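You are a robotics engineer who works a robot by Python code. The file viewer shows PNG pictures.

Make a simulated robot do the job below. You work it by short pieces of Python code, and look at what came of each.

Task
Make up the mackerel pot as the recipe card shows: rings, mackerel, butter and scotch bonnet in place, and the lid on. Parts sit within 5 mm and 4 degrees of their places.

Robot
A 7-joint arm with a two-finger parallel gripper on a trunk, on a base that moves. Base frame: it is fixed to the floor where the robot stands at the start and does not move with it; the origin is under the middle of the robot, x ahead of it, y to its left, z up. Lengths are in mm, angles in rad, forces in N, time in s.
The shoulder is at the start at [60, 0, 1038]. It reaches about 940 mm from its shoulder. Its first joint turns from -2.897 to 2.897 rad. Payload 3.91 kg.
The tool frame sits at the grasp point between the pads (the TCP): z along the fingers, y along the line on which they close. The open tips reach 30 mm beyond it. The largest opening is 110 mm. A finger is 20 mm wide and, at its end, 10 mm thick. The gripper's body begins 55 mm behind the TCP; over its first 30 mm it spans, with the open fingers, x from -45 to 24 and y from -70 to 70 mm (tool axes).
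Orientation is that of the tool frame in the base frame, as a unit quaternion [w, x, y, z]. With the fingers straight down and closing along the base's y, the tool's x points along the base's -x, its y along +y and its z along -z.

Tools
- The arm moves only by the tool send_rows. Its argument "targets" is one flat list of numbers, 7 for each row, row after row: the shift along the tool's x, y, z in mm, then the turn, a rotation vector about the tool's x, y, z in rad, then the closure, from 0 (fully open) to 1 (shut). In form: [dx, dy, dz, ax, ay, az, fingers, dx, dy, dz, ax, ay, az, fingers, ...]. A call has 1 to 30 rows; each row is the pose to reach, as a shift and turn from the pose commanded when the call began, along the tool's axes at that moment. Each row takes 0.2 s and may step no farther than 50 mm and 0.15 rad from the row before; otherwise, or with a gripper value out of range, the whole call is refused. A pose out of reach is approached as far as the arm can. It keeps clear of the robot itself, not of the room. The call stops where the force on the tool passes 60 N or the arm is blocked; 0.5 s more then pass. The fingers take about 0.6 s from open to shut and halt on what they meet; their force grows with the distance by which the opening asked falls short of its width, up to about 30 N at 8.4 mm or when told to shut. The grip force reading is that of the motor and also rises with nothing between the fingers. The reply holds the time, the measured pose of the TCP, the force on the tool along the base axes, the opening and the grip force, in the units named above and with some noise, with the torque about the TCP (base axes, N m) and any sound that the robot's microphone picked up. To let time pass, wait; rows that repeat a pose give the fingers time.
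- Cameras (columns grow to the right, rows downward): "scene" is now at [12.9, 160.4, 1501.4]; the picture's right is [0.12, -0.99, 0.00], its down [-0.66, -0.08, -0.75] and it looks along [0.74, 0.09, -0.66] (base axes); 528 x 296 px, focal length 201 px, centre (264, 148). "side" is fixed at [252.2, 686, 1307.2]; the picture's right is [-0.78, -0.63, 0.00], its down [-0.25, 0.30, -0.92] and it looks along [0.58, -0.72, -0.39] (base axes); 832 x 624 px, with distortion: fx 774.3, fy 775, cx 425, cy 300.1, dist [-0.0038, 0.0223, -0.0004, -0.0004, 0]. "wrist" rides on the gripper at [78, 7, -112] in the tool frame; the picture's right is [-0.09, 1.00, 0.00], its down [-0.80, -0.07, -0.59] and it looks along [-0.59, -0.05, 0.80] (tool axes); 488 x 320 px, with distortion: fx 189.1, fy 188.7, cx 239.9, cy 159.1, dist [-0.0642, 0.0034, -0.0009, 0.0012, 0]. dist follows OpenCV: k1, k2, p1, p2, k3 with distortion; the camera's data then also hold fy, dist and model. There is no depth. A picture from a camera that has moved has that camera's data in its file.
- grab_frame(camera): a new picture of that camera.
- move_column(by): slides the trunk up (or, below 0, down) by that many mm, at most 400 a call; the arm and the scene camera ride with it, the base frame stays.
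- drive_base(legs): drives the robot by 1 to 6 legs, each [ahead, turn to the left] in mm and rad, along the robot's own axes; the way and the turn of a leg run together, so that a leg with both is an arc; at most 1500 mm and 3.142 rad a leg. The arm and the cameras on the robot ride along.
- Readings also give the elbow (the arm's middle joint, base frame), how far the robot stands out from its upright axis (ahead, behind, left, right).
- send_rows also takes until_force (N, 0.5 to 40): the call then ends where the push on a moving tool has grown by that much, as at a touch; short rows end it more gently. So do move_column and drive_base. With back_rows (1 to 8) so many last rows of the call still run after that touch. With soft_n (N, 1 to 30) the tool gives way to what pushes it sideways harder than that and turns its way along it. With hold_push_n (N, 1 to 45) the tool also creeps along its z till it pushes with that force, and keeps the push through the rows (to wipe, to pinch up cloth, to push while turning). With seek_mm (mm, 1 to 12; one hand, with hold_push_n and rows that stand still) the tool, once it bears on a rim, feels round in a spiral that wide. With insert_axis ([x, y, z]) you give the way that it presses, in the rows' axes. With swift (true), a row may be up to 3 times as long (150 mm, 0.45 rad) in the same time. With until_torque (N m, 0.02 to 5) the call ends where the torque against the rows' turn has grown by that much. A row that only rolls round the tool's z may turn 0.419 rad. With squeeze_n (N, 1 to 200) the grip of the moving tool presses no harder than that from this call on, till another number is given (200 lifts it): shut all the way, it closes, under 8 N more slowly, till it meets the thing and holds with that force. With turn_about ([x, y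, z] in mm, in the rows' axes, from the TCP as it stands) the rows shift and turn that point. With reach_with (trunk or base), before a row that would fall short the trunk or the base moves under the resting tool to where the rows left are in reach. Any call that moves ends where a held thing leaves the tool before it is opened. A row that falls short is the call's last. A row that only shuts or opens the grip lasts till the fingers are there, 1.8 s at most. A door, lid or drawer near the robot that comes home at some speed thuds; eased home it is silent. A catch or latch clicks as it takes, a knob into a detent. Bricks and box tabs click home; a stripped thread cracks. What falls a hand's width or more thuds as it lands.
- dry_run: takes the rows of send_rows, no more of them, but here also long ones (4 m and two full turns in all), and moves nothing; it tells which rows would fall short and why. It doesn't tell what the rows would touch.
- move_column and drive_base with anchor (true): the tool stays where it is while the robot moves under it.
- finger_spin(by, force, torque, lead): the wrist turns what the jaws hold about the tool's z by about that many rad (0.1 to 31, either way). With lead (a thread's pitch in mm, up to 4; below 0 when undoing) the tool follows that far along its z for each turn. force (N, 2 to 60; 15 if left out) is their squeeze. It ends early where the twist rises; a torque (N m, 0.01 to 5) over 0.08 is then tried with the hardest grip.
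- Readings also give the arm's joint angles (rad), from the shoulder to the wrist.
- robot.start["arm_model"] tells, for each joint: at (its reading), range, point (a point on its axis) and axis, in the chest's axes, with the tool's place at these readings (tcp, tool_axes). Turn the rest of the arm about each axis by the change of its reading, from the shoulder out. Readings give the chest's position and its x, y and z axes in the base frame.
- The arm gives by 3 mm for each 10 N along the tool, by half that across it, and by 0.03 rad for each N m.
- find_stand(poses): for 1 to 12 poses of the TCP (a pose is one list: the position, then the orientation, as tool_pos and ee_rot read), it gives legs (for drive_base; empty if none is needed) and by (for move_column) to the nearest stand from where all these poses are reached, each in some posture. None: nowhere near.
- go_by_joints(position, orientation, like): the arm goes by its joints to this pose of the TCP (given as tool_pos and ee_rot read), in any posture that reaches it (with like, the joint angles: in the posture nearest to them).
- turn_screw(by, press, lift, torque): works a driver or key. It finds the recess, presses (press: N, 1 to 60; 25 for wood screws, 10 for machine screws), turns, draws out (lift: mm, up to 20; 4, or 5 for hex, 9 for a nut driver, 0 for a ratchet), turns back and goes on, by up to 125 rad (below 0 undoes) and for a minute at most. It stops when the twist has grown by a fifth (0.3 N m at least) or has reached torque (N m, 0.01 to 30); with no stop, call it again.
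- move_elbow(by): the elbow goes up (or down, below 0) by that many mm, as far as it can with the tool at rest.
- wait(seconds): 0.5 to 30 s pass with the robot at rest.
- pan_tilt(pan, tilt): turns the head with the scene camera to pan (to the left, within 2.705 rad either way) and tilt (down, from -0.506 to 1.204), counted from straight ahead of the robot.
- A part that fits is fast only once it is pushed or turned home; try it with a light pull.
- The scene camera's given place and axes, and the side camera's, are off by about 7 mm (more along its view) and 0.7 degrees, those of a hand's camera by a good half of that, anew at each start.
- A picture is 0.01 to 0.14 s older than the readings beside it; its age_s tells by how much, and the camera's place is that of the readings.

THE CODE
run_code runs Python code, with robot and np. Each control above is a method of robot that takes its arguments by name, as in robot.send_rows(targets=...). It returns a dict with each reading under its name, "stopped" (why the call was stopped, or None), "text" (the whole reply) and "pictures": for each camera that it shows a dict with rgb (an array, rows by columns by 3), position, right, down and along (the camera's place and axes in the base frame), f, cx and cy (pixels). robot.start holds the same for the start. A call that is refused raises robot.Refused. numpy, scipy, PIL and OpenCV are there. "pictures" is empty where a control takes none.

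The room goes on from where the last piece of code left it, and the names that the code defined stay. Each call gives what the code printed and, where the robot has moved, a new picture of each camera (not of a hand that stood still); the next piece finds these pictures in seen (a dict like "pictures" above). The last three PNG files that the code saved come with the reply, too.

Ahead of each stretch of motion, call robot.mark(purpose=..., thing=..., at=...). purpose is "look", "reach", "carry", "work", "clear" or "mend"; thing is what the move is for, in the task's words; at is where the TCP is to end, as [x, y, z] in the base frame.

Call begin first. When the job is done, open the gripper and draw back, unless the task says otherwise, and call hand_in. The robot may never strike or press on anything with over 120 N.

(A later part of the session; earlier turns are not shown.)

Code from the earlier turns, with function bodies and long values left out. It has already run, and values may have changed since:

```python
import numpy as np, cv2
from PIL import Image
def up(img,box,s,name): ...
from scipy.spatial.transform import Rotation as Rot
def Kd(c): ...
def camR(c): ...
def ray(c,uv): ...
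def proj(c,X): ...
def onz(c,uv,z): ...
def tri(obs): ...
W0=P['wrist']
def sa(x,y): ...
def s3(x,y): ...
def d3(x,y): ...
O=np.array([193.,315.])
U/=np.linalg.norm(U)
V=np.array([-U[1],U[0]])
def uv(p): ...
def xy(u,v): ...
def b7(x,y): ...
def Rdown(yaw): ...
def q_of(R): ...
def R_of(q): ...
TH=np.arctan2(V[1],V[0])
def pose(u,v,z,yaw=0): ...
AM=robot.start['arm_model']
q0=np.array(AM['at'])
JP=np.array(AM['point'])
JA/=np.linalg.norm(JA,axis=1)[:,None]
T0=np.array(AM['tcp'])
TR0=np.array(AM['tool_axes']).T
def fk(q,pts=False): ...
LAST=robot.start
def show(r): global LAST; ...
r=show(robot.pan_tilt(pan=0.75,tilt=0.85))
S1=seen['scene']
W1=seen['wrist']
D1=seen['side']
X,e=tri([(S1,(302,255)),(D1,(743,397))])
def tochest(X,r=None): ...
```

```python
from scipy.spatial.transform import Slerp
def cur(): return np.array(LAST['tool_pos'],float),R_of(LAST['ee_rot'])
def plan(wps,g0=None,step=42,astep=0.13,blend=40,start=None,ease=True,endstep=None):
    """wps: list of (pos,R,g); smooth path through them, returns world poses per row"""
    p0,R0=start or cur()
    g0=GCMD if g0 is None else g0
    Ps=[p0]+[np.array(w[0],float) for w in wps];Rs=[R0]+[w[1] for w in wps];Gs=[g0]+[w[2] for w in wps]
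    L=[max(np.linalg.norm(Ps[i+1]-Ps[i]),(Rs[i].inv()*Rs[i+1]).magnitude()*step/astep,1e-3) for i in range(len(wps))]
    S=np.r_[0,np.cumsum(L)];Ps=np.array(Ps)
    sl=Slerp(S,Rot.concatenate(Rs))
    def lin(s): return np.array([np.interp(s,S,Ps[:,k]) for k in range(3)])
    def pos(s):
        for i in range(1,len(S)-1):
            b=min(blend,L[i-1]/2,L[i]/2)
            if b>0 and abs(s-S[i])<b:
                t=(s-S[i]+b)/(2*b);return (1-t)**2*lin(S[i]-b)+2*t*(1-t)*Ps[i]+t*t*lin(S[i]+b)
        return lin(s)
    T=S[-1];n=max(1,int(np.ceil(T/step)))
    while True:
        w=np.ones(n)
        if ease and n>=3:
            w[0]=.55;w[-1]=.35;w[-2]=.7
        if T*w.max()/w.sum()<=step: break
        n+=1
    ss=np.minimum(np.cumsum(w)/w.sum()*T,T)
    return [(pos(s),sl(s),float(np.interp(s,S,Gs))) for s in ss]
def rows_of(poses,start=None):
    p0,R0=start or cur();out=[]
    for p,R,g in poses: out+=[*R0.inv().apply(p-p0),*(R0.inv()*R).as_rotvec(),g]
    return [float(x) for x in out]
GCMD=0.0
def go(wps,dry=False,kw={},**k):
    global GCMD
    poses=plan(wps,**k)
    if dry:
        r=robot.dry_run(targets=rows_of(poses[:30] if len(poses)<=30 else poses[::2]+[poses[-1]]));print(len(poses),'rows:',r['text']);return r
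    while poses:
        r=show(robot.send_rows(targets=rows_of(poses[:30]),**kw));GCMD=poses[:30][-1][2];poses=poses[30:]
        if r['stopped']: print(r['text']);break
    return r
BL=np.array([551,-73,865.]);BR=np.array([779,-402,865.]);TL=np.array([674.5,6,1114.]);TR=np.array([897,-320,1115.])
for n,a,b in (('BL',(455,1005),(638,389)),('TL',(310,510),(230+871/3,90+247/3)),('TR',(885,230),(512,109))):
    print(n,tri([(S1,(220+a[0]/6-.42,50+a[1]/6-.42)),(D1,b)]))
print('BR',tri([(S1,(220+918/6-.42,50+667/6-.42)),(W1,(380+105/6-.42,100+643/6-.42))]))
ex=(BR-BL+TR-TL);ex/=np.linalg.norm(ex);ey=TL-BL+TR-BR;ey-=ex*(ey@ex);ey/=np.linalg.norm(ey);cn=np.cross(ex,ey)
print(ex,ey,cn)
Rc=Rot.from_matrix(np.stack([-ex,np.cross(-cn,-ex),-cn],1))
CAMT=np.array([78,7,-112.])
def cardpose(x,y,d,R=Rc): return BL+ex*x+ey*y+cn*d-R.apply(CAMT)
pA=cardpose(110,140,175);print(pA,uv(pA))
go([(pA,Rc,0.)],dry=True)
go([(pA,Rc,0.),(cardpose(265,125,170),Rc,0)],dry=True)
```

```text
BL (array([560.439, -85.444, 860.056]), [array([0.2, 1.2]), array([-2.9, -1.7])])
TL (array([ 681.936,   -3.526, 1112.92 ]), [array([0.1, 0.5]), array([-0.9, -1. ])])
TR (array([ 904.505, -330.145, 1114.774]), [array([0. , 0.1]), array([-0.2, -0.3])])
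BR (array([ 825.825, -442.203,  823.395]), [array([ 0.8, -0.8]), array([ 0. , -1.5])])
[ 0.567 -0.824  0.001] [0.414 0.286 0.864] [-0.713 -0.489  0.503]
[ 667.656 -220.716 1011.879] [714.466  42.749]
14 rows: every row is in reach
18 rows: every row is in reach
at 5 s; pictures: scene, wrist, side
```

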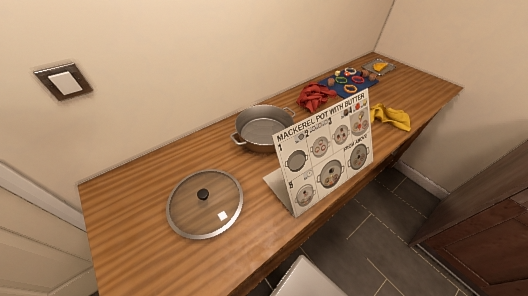

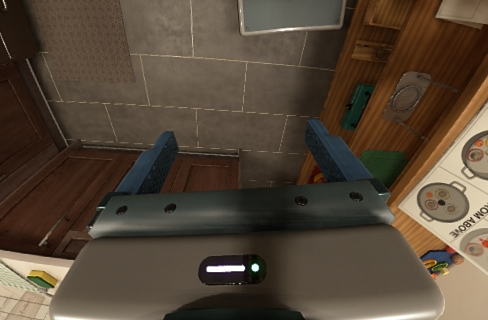

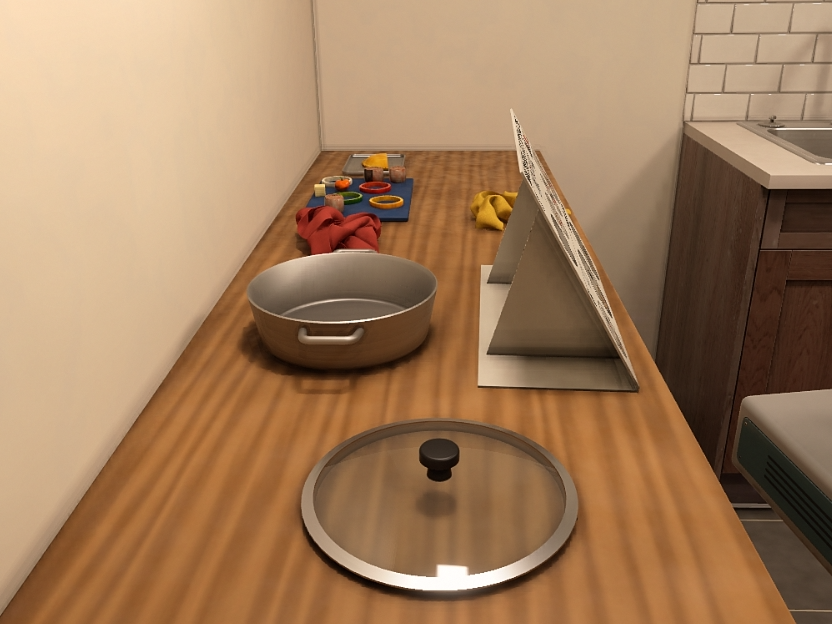

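```python
pA=cardpose(108,140,172)
robot.mark(purpose='look',thing='recipe card',at=[float(x) for x in pA])
r=go([(pA,Rc,0.)])
def avg(cam,n=8):
    cs=[robot.grab_frame(camera=cam)['pictures'][cam] for i in range(n)]
    c=dict(cs[-1]);c['rgbf']=np.mean([x['rgb'].astype(float) for x in cs],0);c['rgb']=np.clip(c['rgbf']+.5,0,255).astype(np.uint8);return c
def rect(c,o,e1,e2,x0,x1,y0,y1,s,name=None,interp=cv2.INTER_CUBIC):
    xs=x0+(np.arange(int((x1-x0)*s))+.5)/s;ys=y1-(np.arange(int((y1-y0)*s))+.5)/s
    X,Y=np.meshgrid(xs,ys);Pw=np.array(o)+X[...,None]*e1+Y[...,None]*e2
    Xc=(Pw-c['position'])@camR(c);K,d=Kd(c)
    x=Xc[...,0]/Xc[...,2];y=Xc[...,1]/Xc[...,2];r2=x*x+y*y;k=1+d[0]*r2+d[1]*r2*r2
    xd=x*k+2*d[2]*x*y+d[3]*(r2+2*x*x);yd=y*k+d[2]*(r2+2*y*y)+2*d[3]*x*y
    mx=K[0,0]*xd+K[0,2];my=K[1,1]*yd+K[1,2];bad=(Xc[...,2]<=0)|(r2>5);mx[bad]=-9;my[bad]=-9
    im=cv2.remap(c.get('rgbf',c['rgb']).astype(np.float32),mx.astype(np.float32),my.astype(np.float32),interp)
    if name: Image.fromarray(np.clip(im,0,255).astype(np.uint8)).save(name)
    return im
CA=avg('wrist')
rect(CA,BL,ex,ey,80,330,-10,300,4,'a.png');
```

```text
t 8.6 stopped None | tcp [ 667.4 -216.  1009.9] uv [710.598  45.459] | F [-0.1, 0.7, 0.2] w 110.1 gf 0.1
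   base uv [ 356.463 -303.193] head rel u 0.1625 chest [175.1, -147.5, 1037.9] [ 352.821 -299.573] out [443.0, 254.0, 343.0, 258.0] q [-0.295, 0.23, 0.051, 2.396, 1.773, 0.833, -0.981] elbow [329.4, -239.9, 1398.7] snd []
at 9 s; pictures: scene, wrist, side, a.png
```

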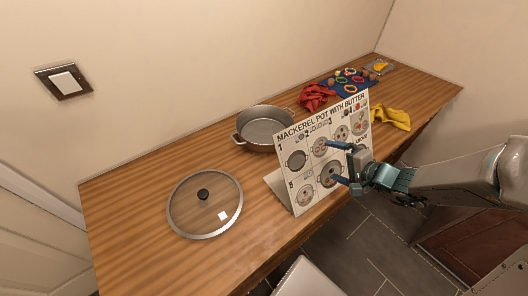

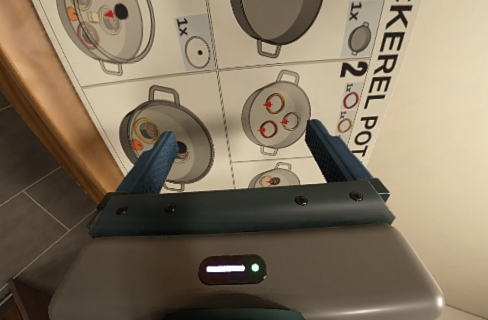

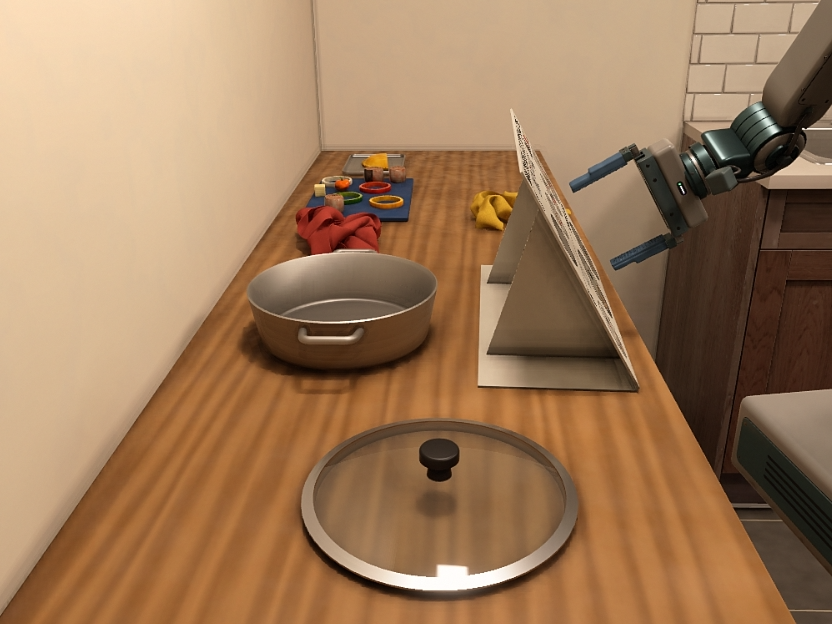

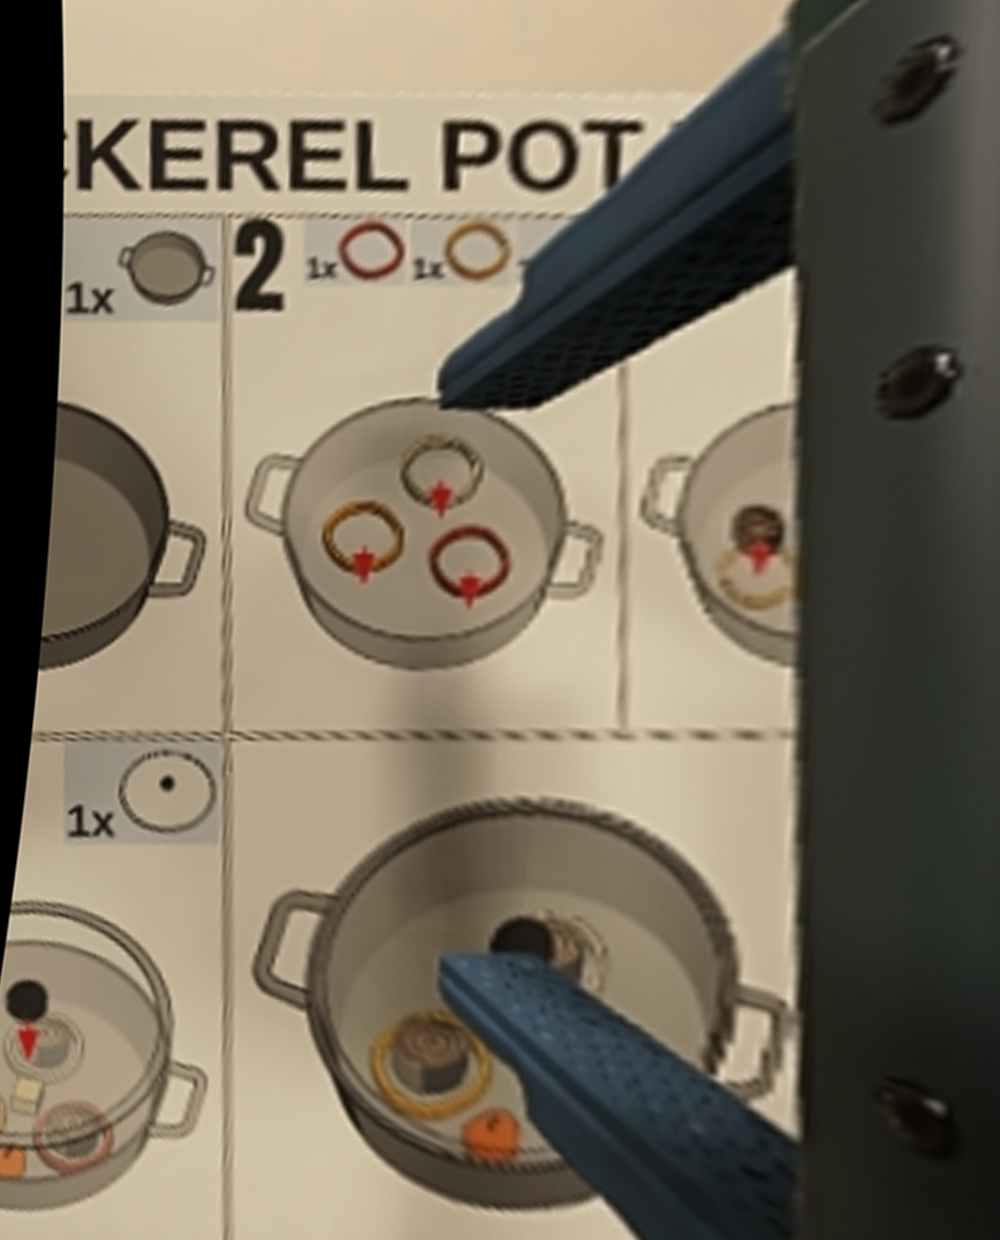

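```python
pB=cardpose(190,142,165)
robot.mark(purpose='look',thing='recipe card',at=[float(x) for x in pB])
r=go([(pB,Rc,0.)])
CB=avg('wrist')
rect(CB,BL,ex,ey,160,370,-20,280,4,'a.png');
rect(CB,BL,ex,ey,160,290,-10,120,9,'b.png');
```

```text
t 9.8 stopped None | tcp [ 720.3 -283.  1008.7] uv [795.964  45.72 ] | F [0.3, -0.4, -0.6] w 110.1 gf 0.0
   base uv [ 356.463 -303.193] head rel u 0.1625 chest [175.2, -147.5, 1037.9] [ 352.883 -299.494] out [527.0, 254.0, 330.0, 258.0] q [-0.234, 0.374, 0.01, 2.159, 1.611, 0.876, -0.846] elbow [371.6, -270.3, 1381.0] snd []
at 10 s; pictures: scene, wrist, side, a.png, b.png
```

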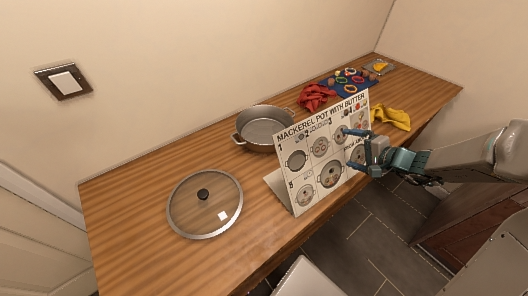

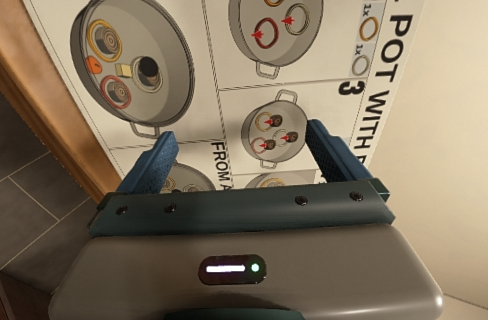

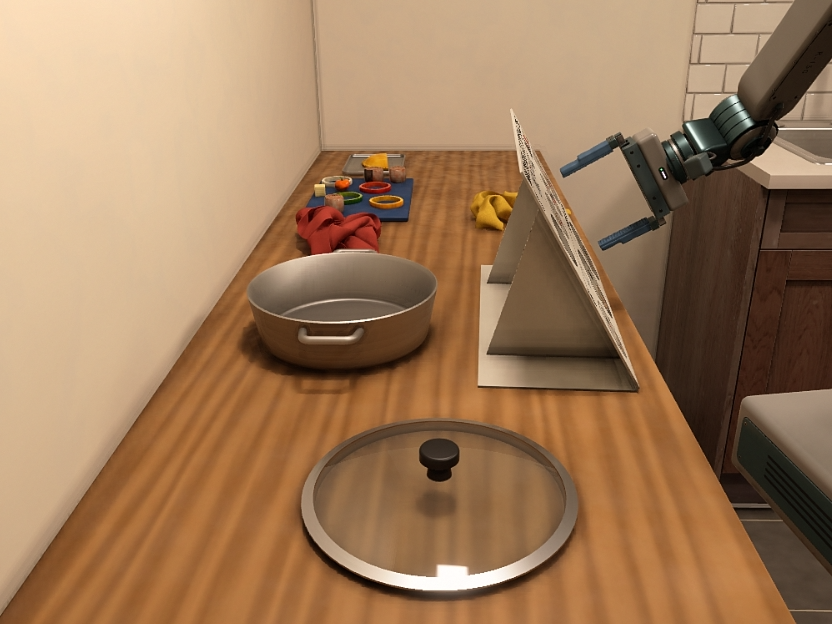

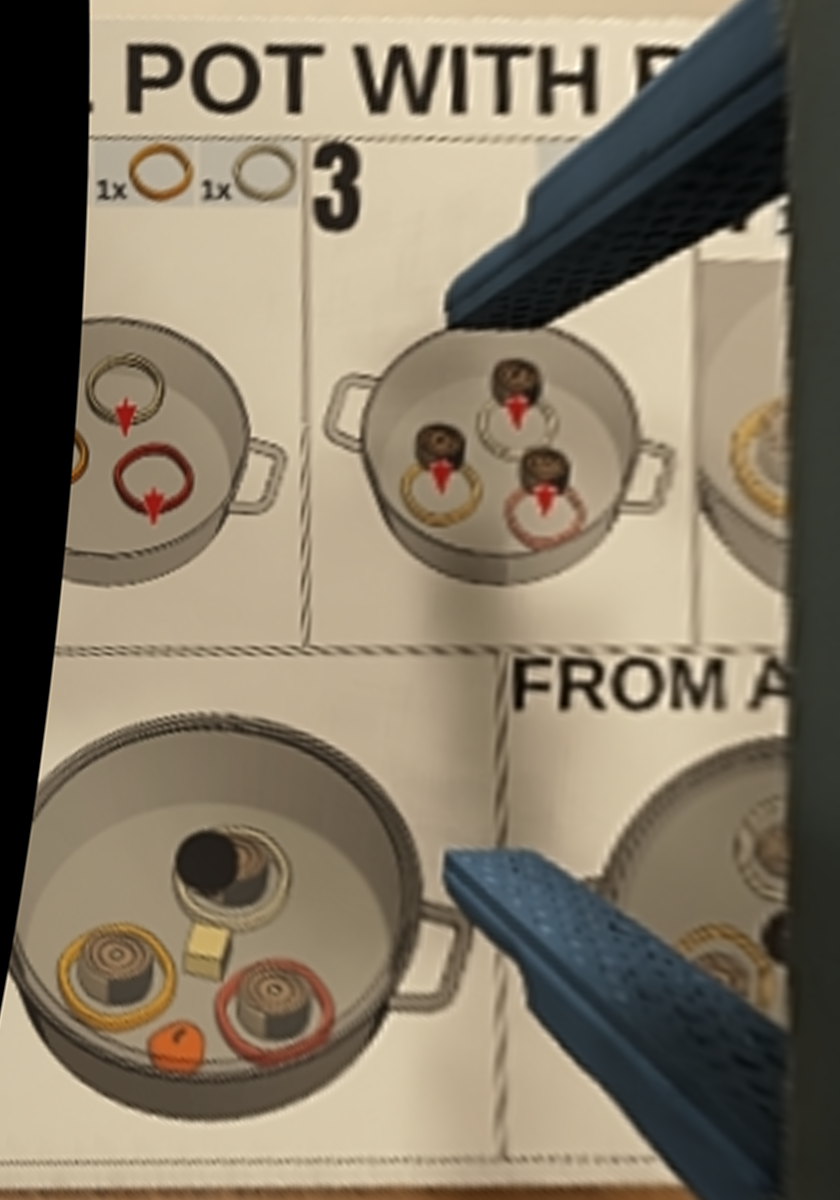

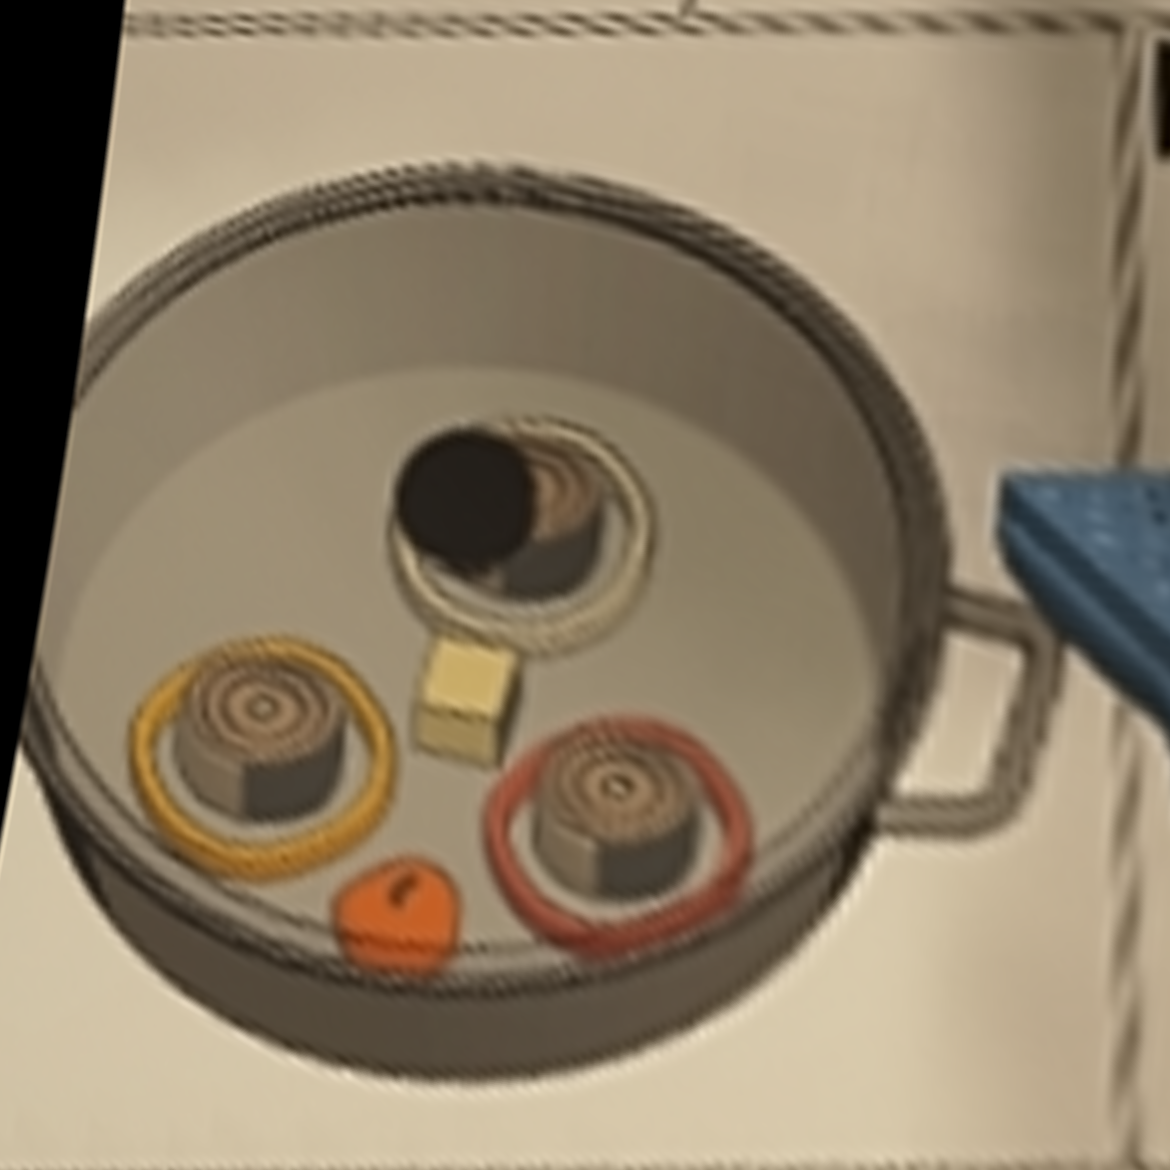

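```python
pC=cardpose(325,112,160)
robot.mark(purpose='look',thing='recipe card',at=[float(x) for x in pC])
r=go([(pC,Rc,0.)])
CC=avg('wrist',12)
rect(CC,BL,ex,ey,290,460,-20,280,4,'a.png');
rect(CC,BL,ex,ey,295,435,-10,120,9,'b.png');
rect(CC,BL,ex,ey,325,445,115,250,9,'c.png');
```

```text
t 11.2 stopped None | tcp [ 790.  -397.4  980.9] uv [928.992  29.94 ] | F [-0.1, 0.0, 1.1] w 110.1 gf 0.2
   base uv [ 356.463 -303.193] head rel u 0.1625 chest [175.1, -147.5, 1037.8] [ 352.821 -299.573] out [655.0, 254.0, 293.0, 258.0] q [-0.166, 0.653, -0.068, 1.749, 1.447, 1.002, -0.705] elbow [433.8, -334.2, 1317.1] snd []
at 11 s; pictures: scene, wrist, side, a.png, b.png, c.png
```

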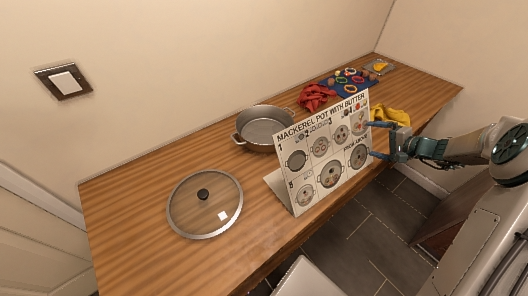

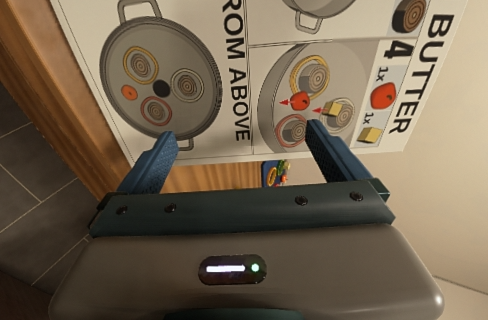

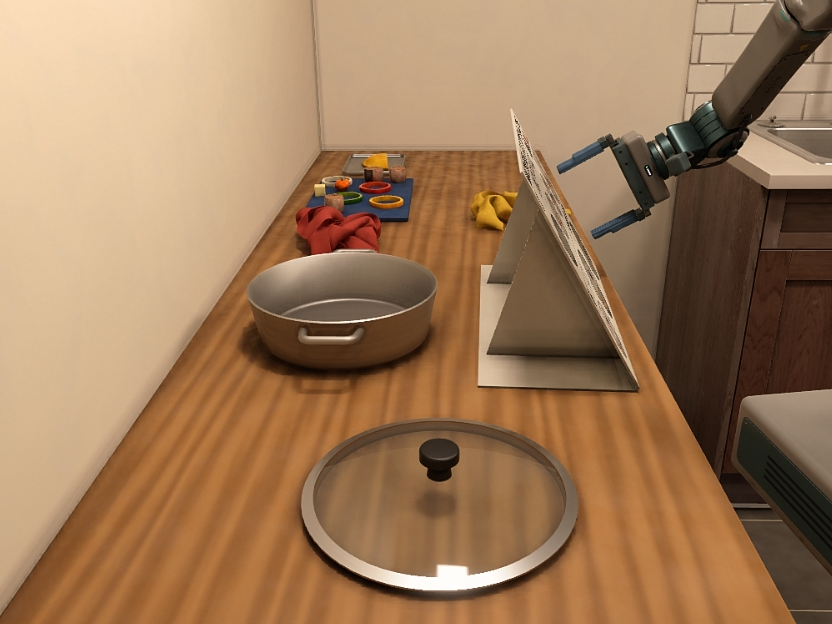

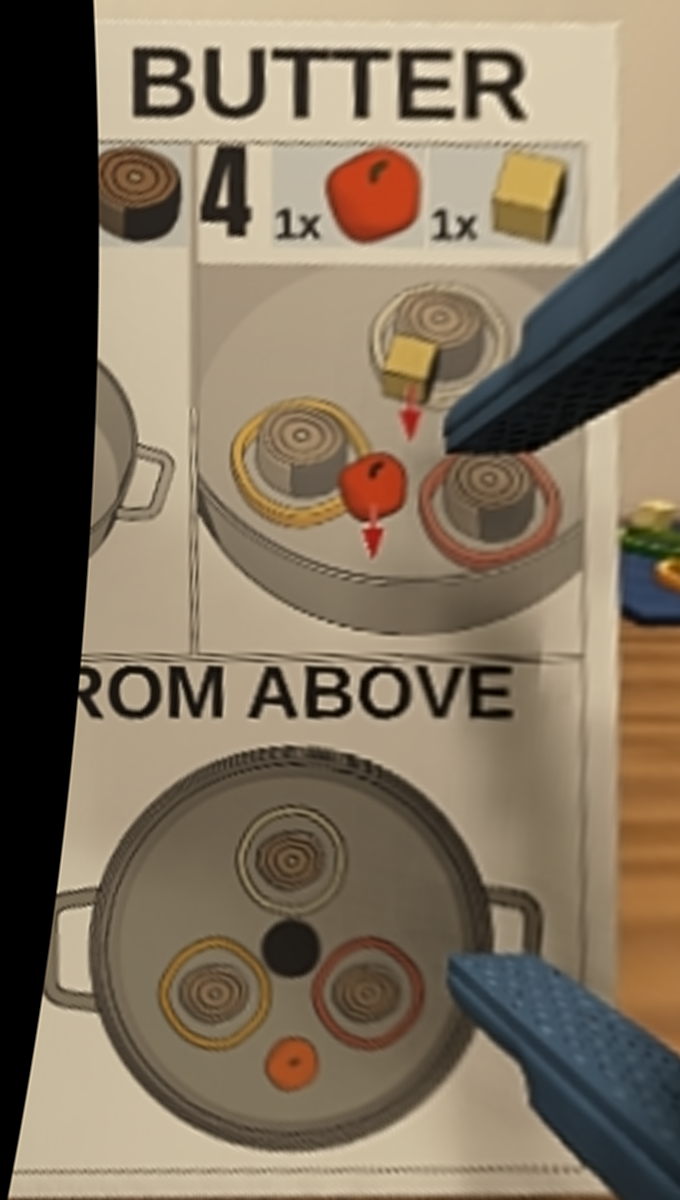

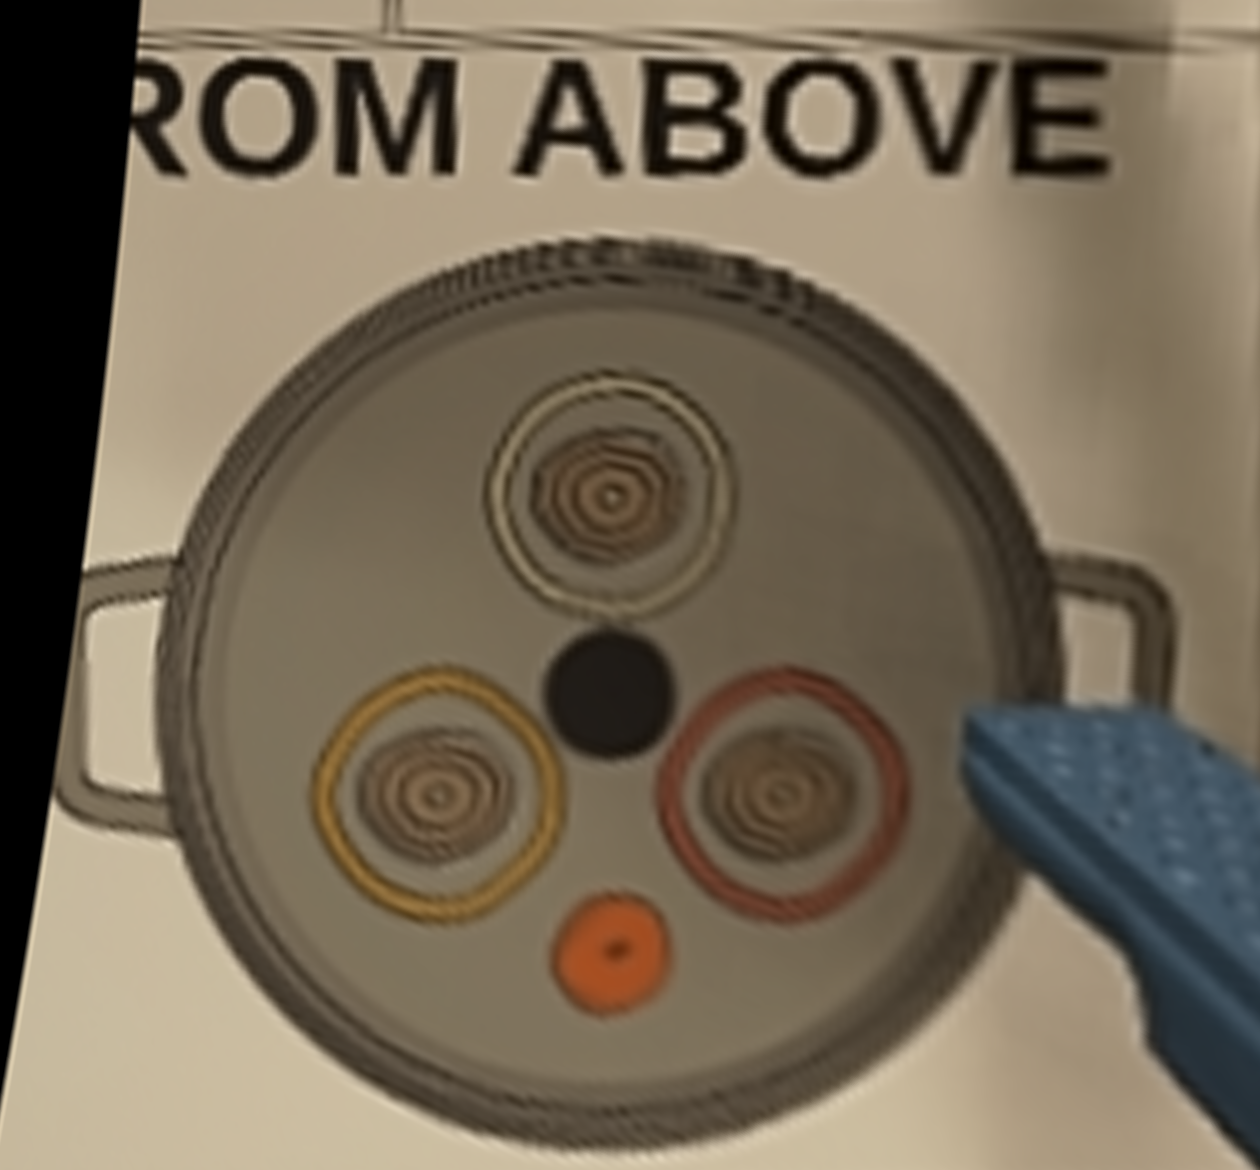

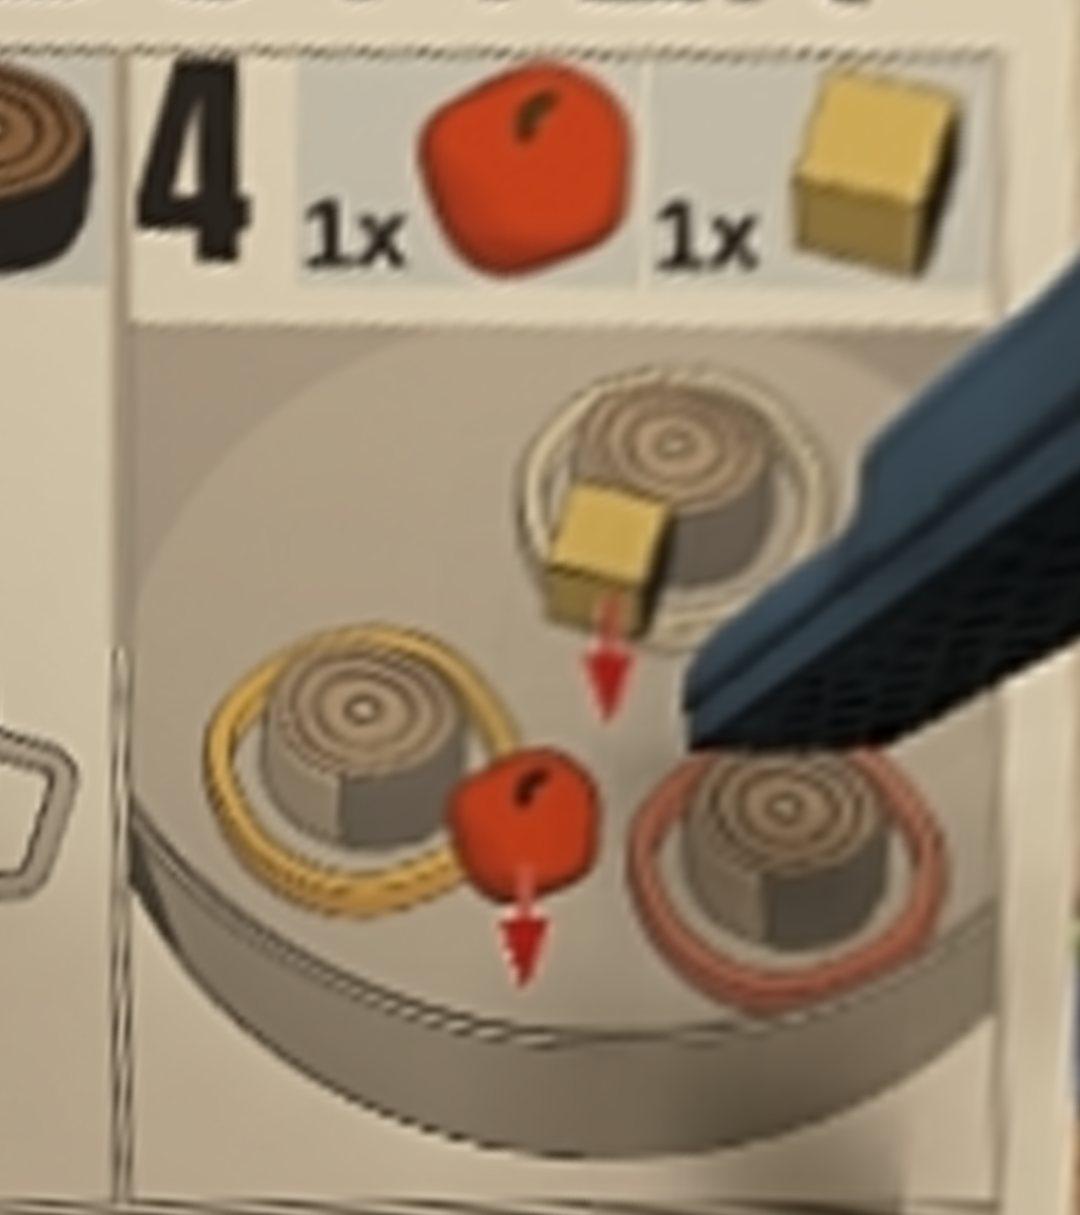

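```python
SC=seen['scene'];DC=seen['side']
U3=np.r_[U,0];V3=np.r_[V,0];O3=lambda z:np.r_[O,z]
Image.fromarray(W1['rgb']).resize((488*3,320*3),Image.BICUBIC).save('a.png')
a=rect(W0,O3(250),U3,V3,0,1400,-500,500,0.9);b=rect(W1,O3(250),U3,V3,0,1400,-500,500,0.9)
Image.fromarray(np.clip(a*1.5,0,255).astype(np.uint8)).save('b.png');Image.fromarray(np.clip(b*1.5,0,255).astype(np.uint8)).save('c.png')
```

```text
at 11 s; pictures: a.png, b.png, c.png
```

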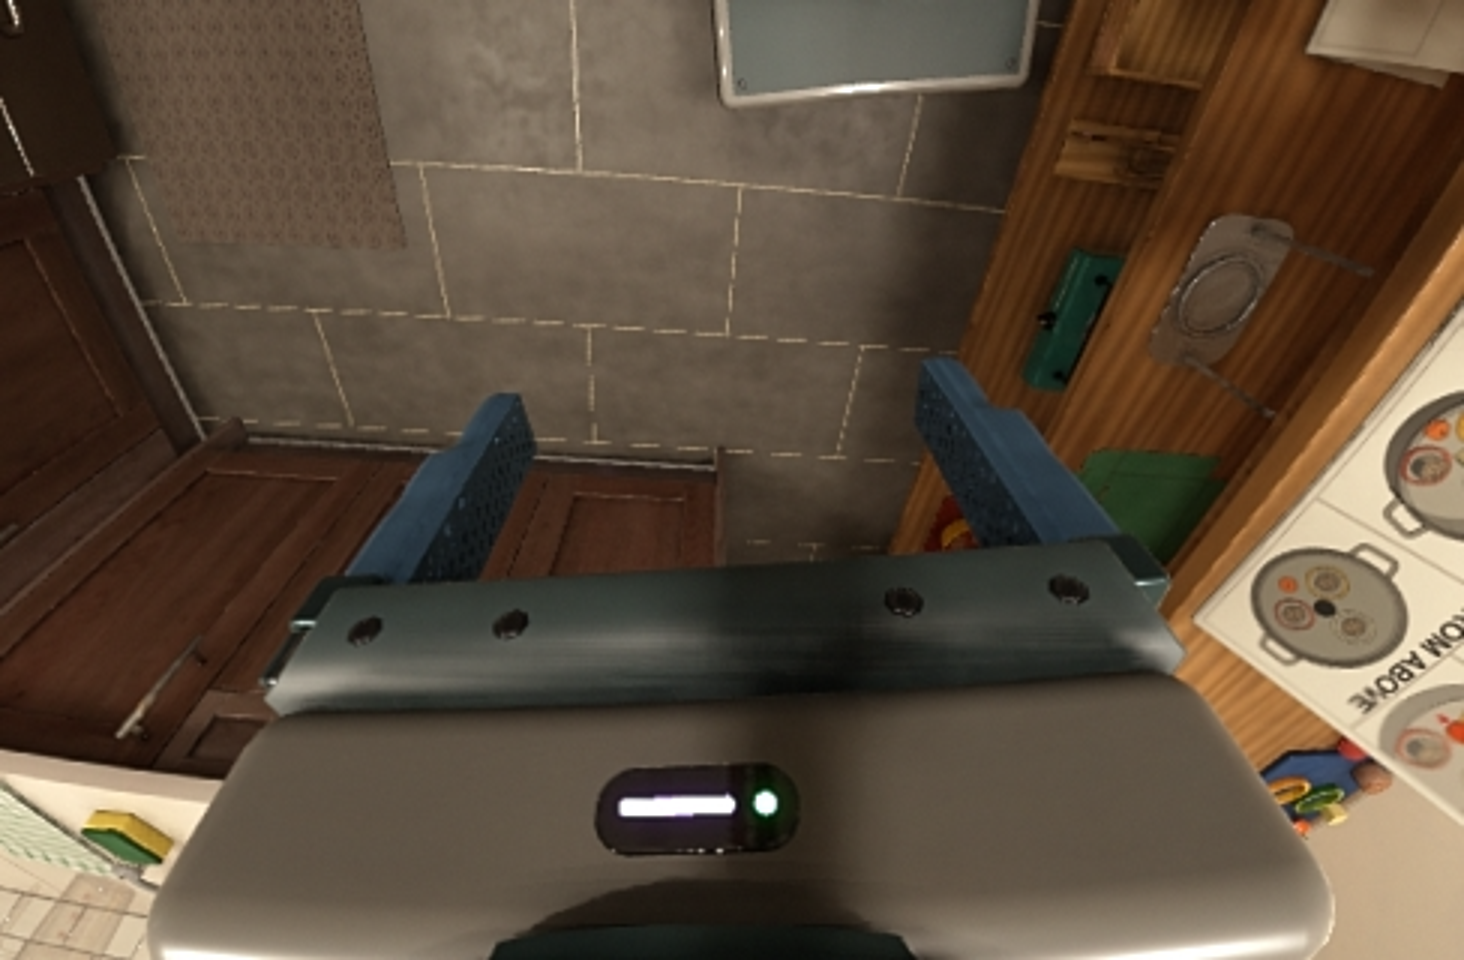

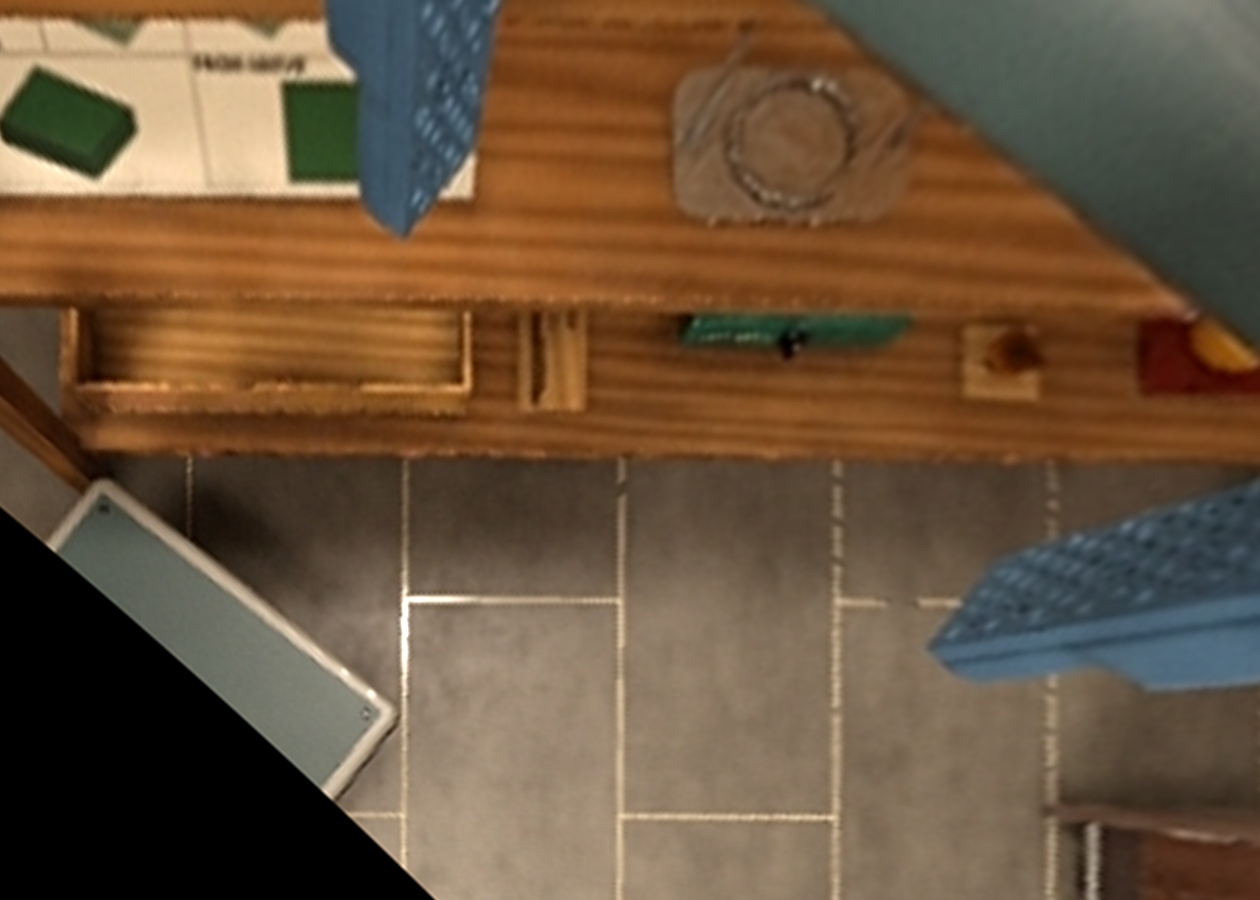

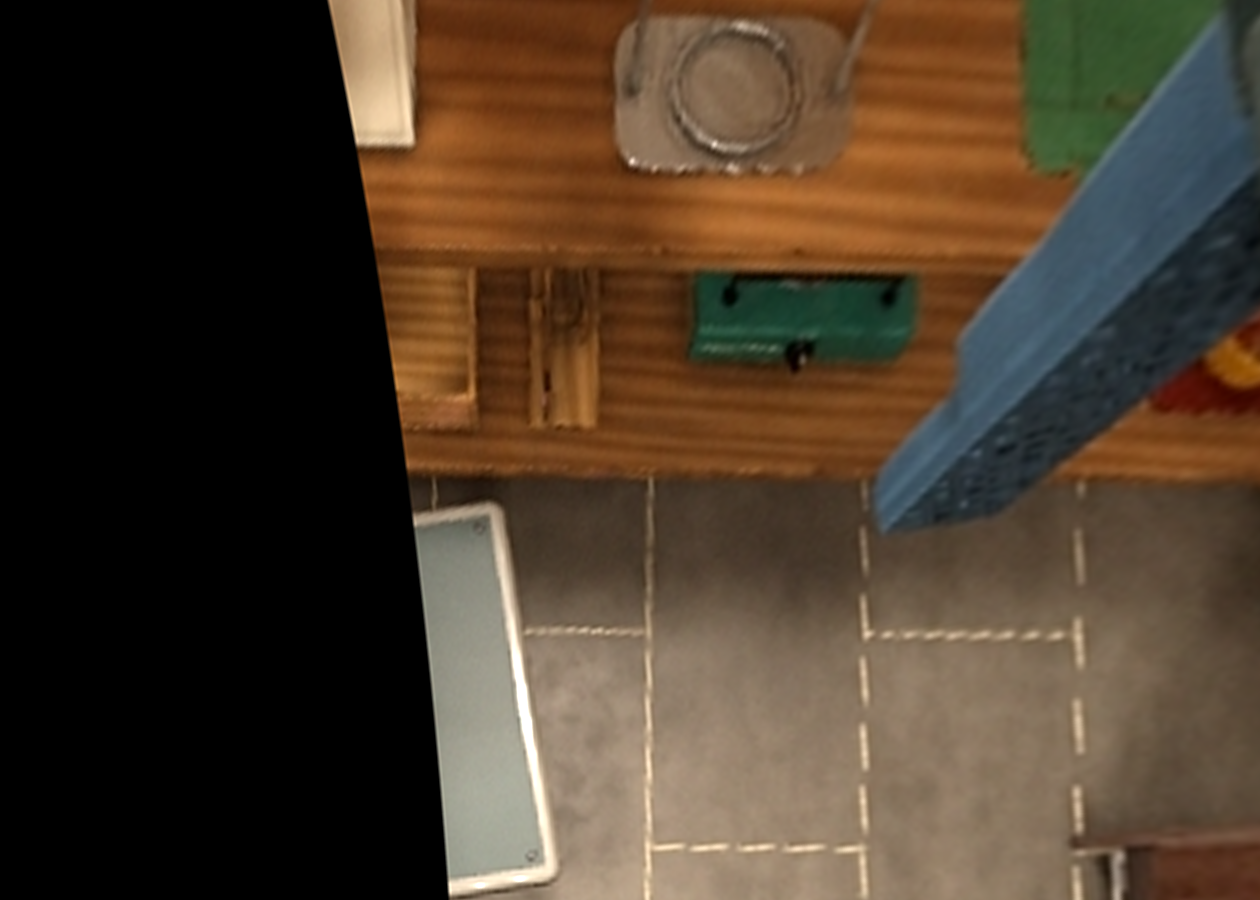

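```python
def W(u,v,z): return np.r_[xy(u,v),z]
def base(r=None):
    r=r or LAST;a=np.array(r['chest axes'])[0]
    return np.r_[uv(r['chest position']),np.arctan2(a[1],a[0])-(TH-np.pi/2)]
p0,R0=cur();R1=Rdown(TH-0.3)
sl=Slerp([0,1],Rot.concatenate([R0,R1]))
p1=W(860,-10,1040)
robot.mark(purpose='reach',thing='red ring',at=[float(x) for x in W(1370,405,885)])
r=go([(p0+cn*45,sl(0.15),0.05),(p1,R1,0.15)])
r=show(robot.move_column(by=120))
print(base())
```

```text
t 14.8 stopped None | tcp [ 715.9 -366.8 1041.4] uv [859.178  -9.469] | F [-0.6, 0.6, 0.5] w 93.4 gf 0.1
   base uv [ 356.463 -303.193] head rel u 0.1625 chest [175.2, -147.5, 1037.8] [ 352.883 -299.494] out [607.0, 254.0, 283.0, 258.0] q [-0.588, 0.452, -0.258, 1.585, 0.126, 1.122, -0.808] elbow [414.3, -228.9, 1364.9] snd []
t 16.9 stopped None | tcp [ 716.4 -366.4 1159.2] uv [859.171  -8.829] | F [0.8, 0.5, 0.2] w 93.4 gf 0.1
   base uv [ 356.463 -303.193] head rel u 0.1625 chest [174.4, -148.1, 1158.5] [ 352.861 -300.494] out [608.0, 254.0, 283.0, 258.0] q [-0.611, 0.459, -0.291, 1.583, 0.143, 1.122, -0.82] elbow [416.6, -226.0, 1483.8] snd []
[ 352.861 -300.494    0.16 ]
at 17 s; pictures: scene, wrist, side
```

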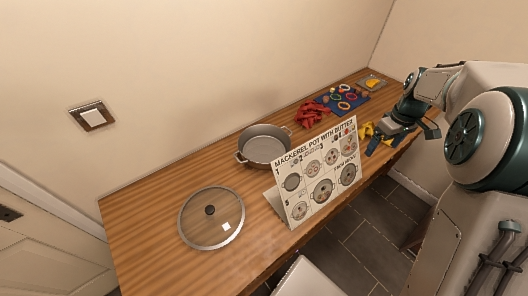

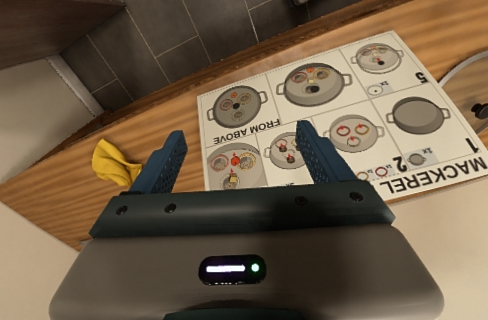

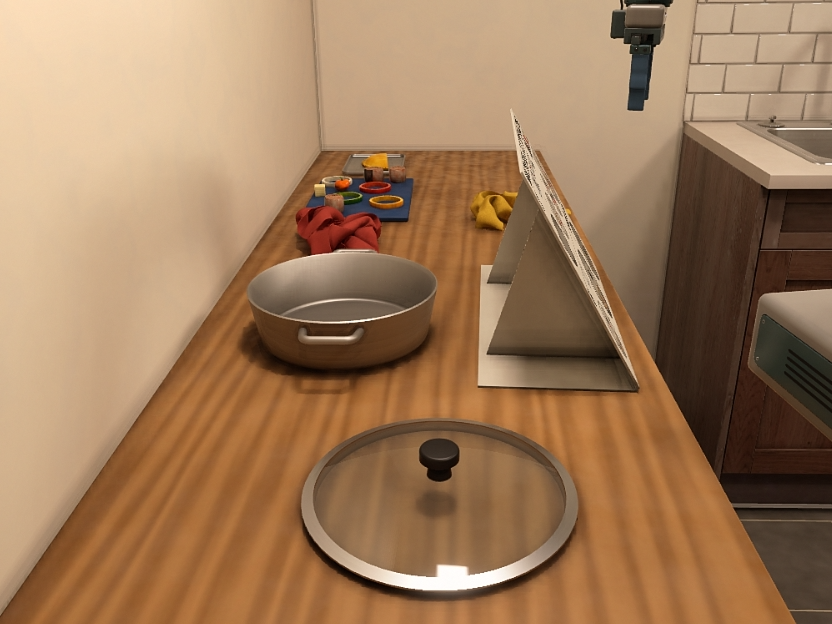

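```python
W2=avg('wrist');S2=avg('scene');D2=avg('side',4);R_W2=LAST
ims=[]
for c in (CA,CB,CC,W2,W1):
    ims.append(rect(c,BL,ex,ey,0,480,-60,300,2.5))
def sv(im,name): Image.fromarray(np.clip(im,0,255).astype(np.uint8)).save(name)
sv(ims[3],'a.png')
sv(np.vstack([rect(c,O3(855),U3,V3,400,1100,-60,100,2) for c in (CA,CB,CC,W2)]),'b.png')
```

```text
at 17 s; pictures: a.png, b.png
```

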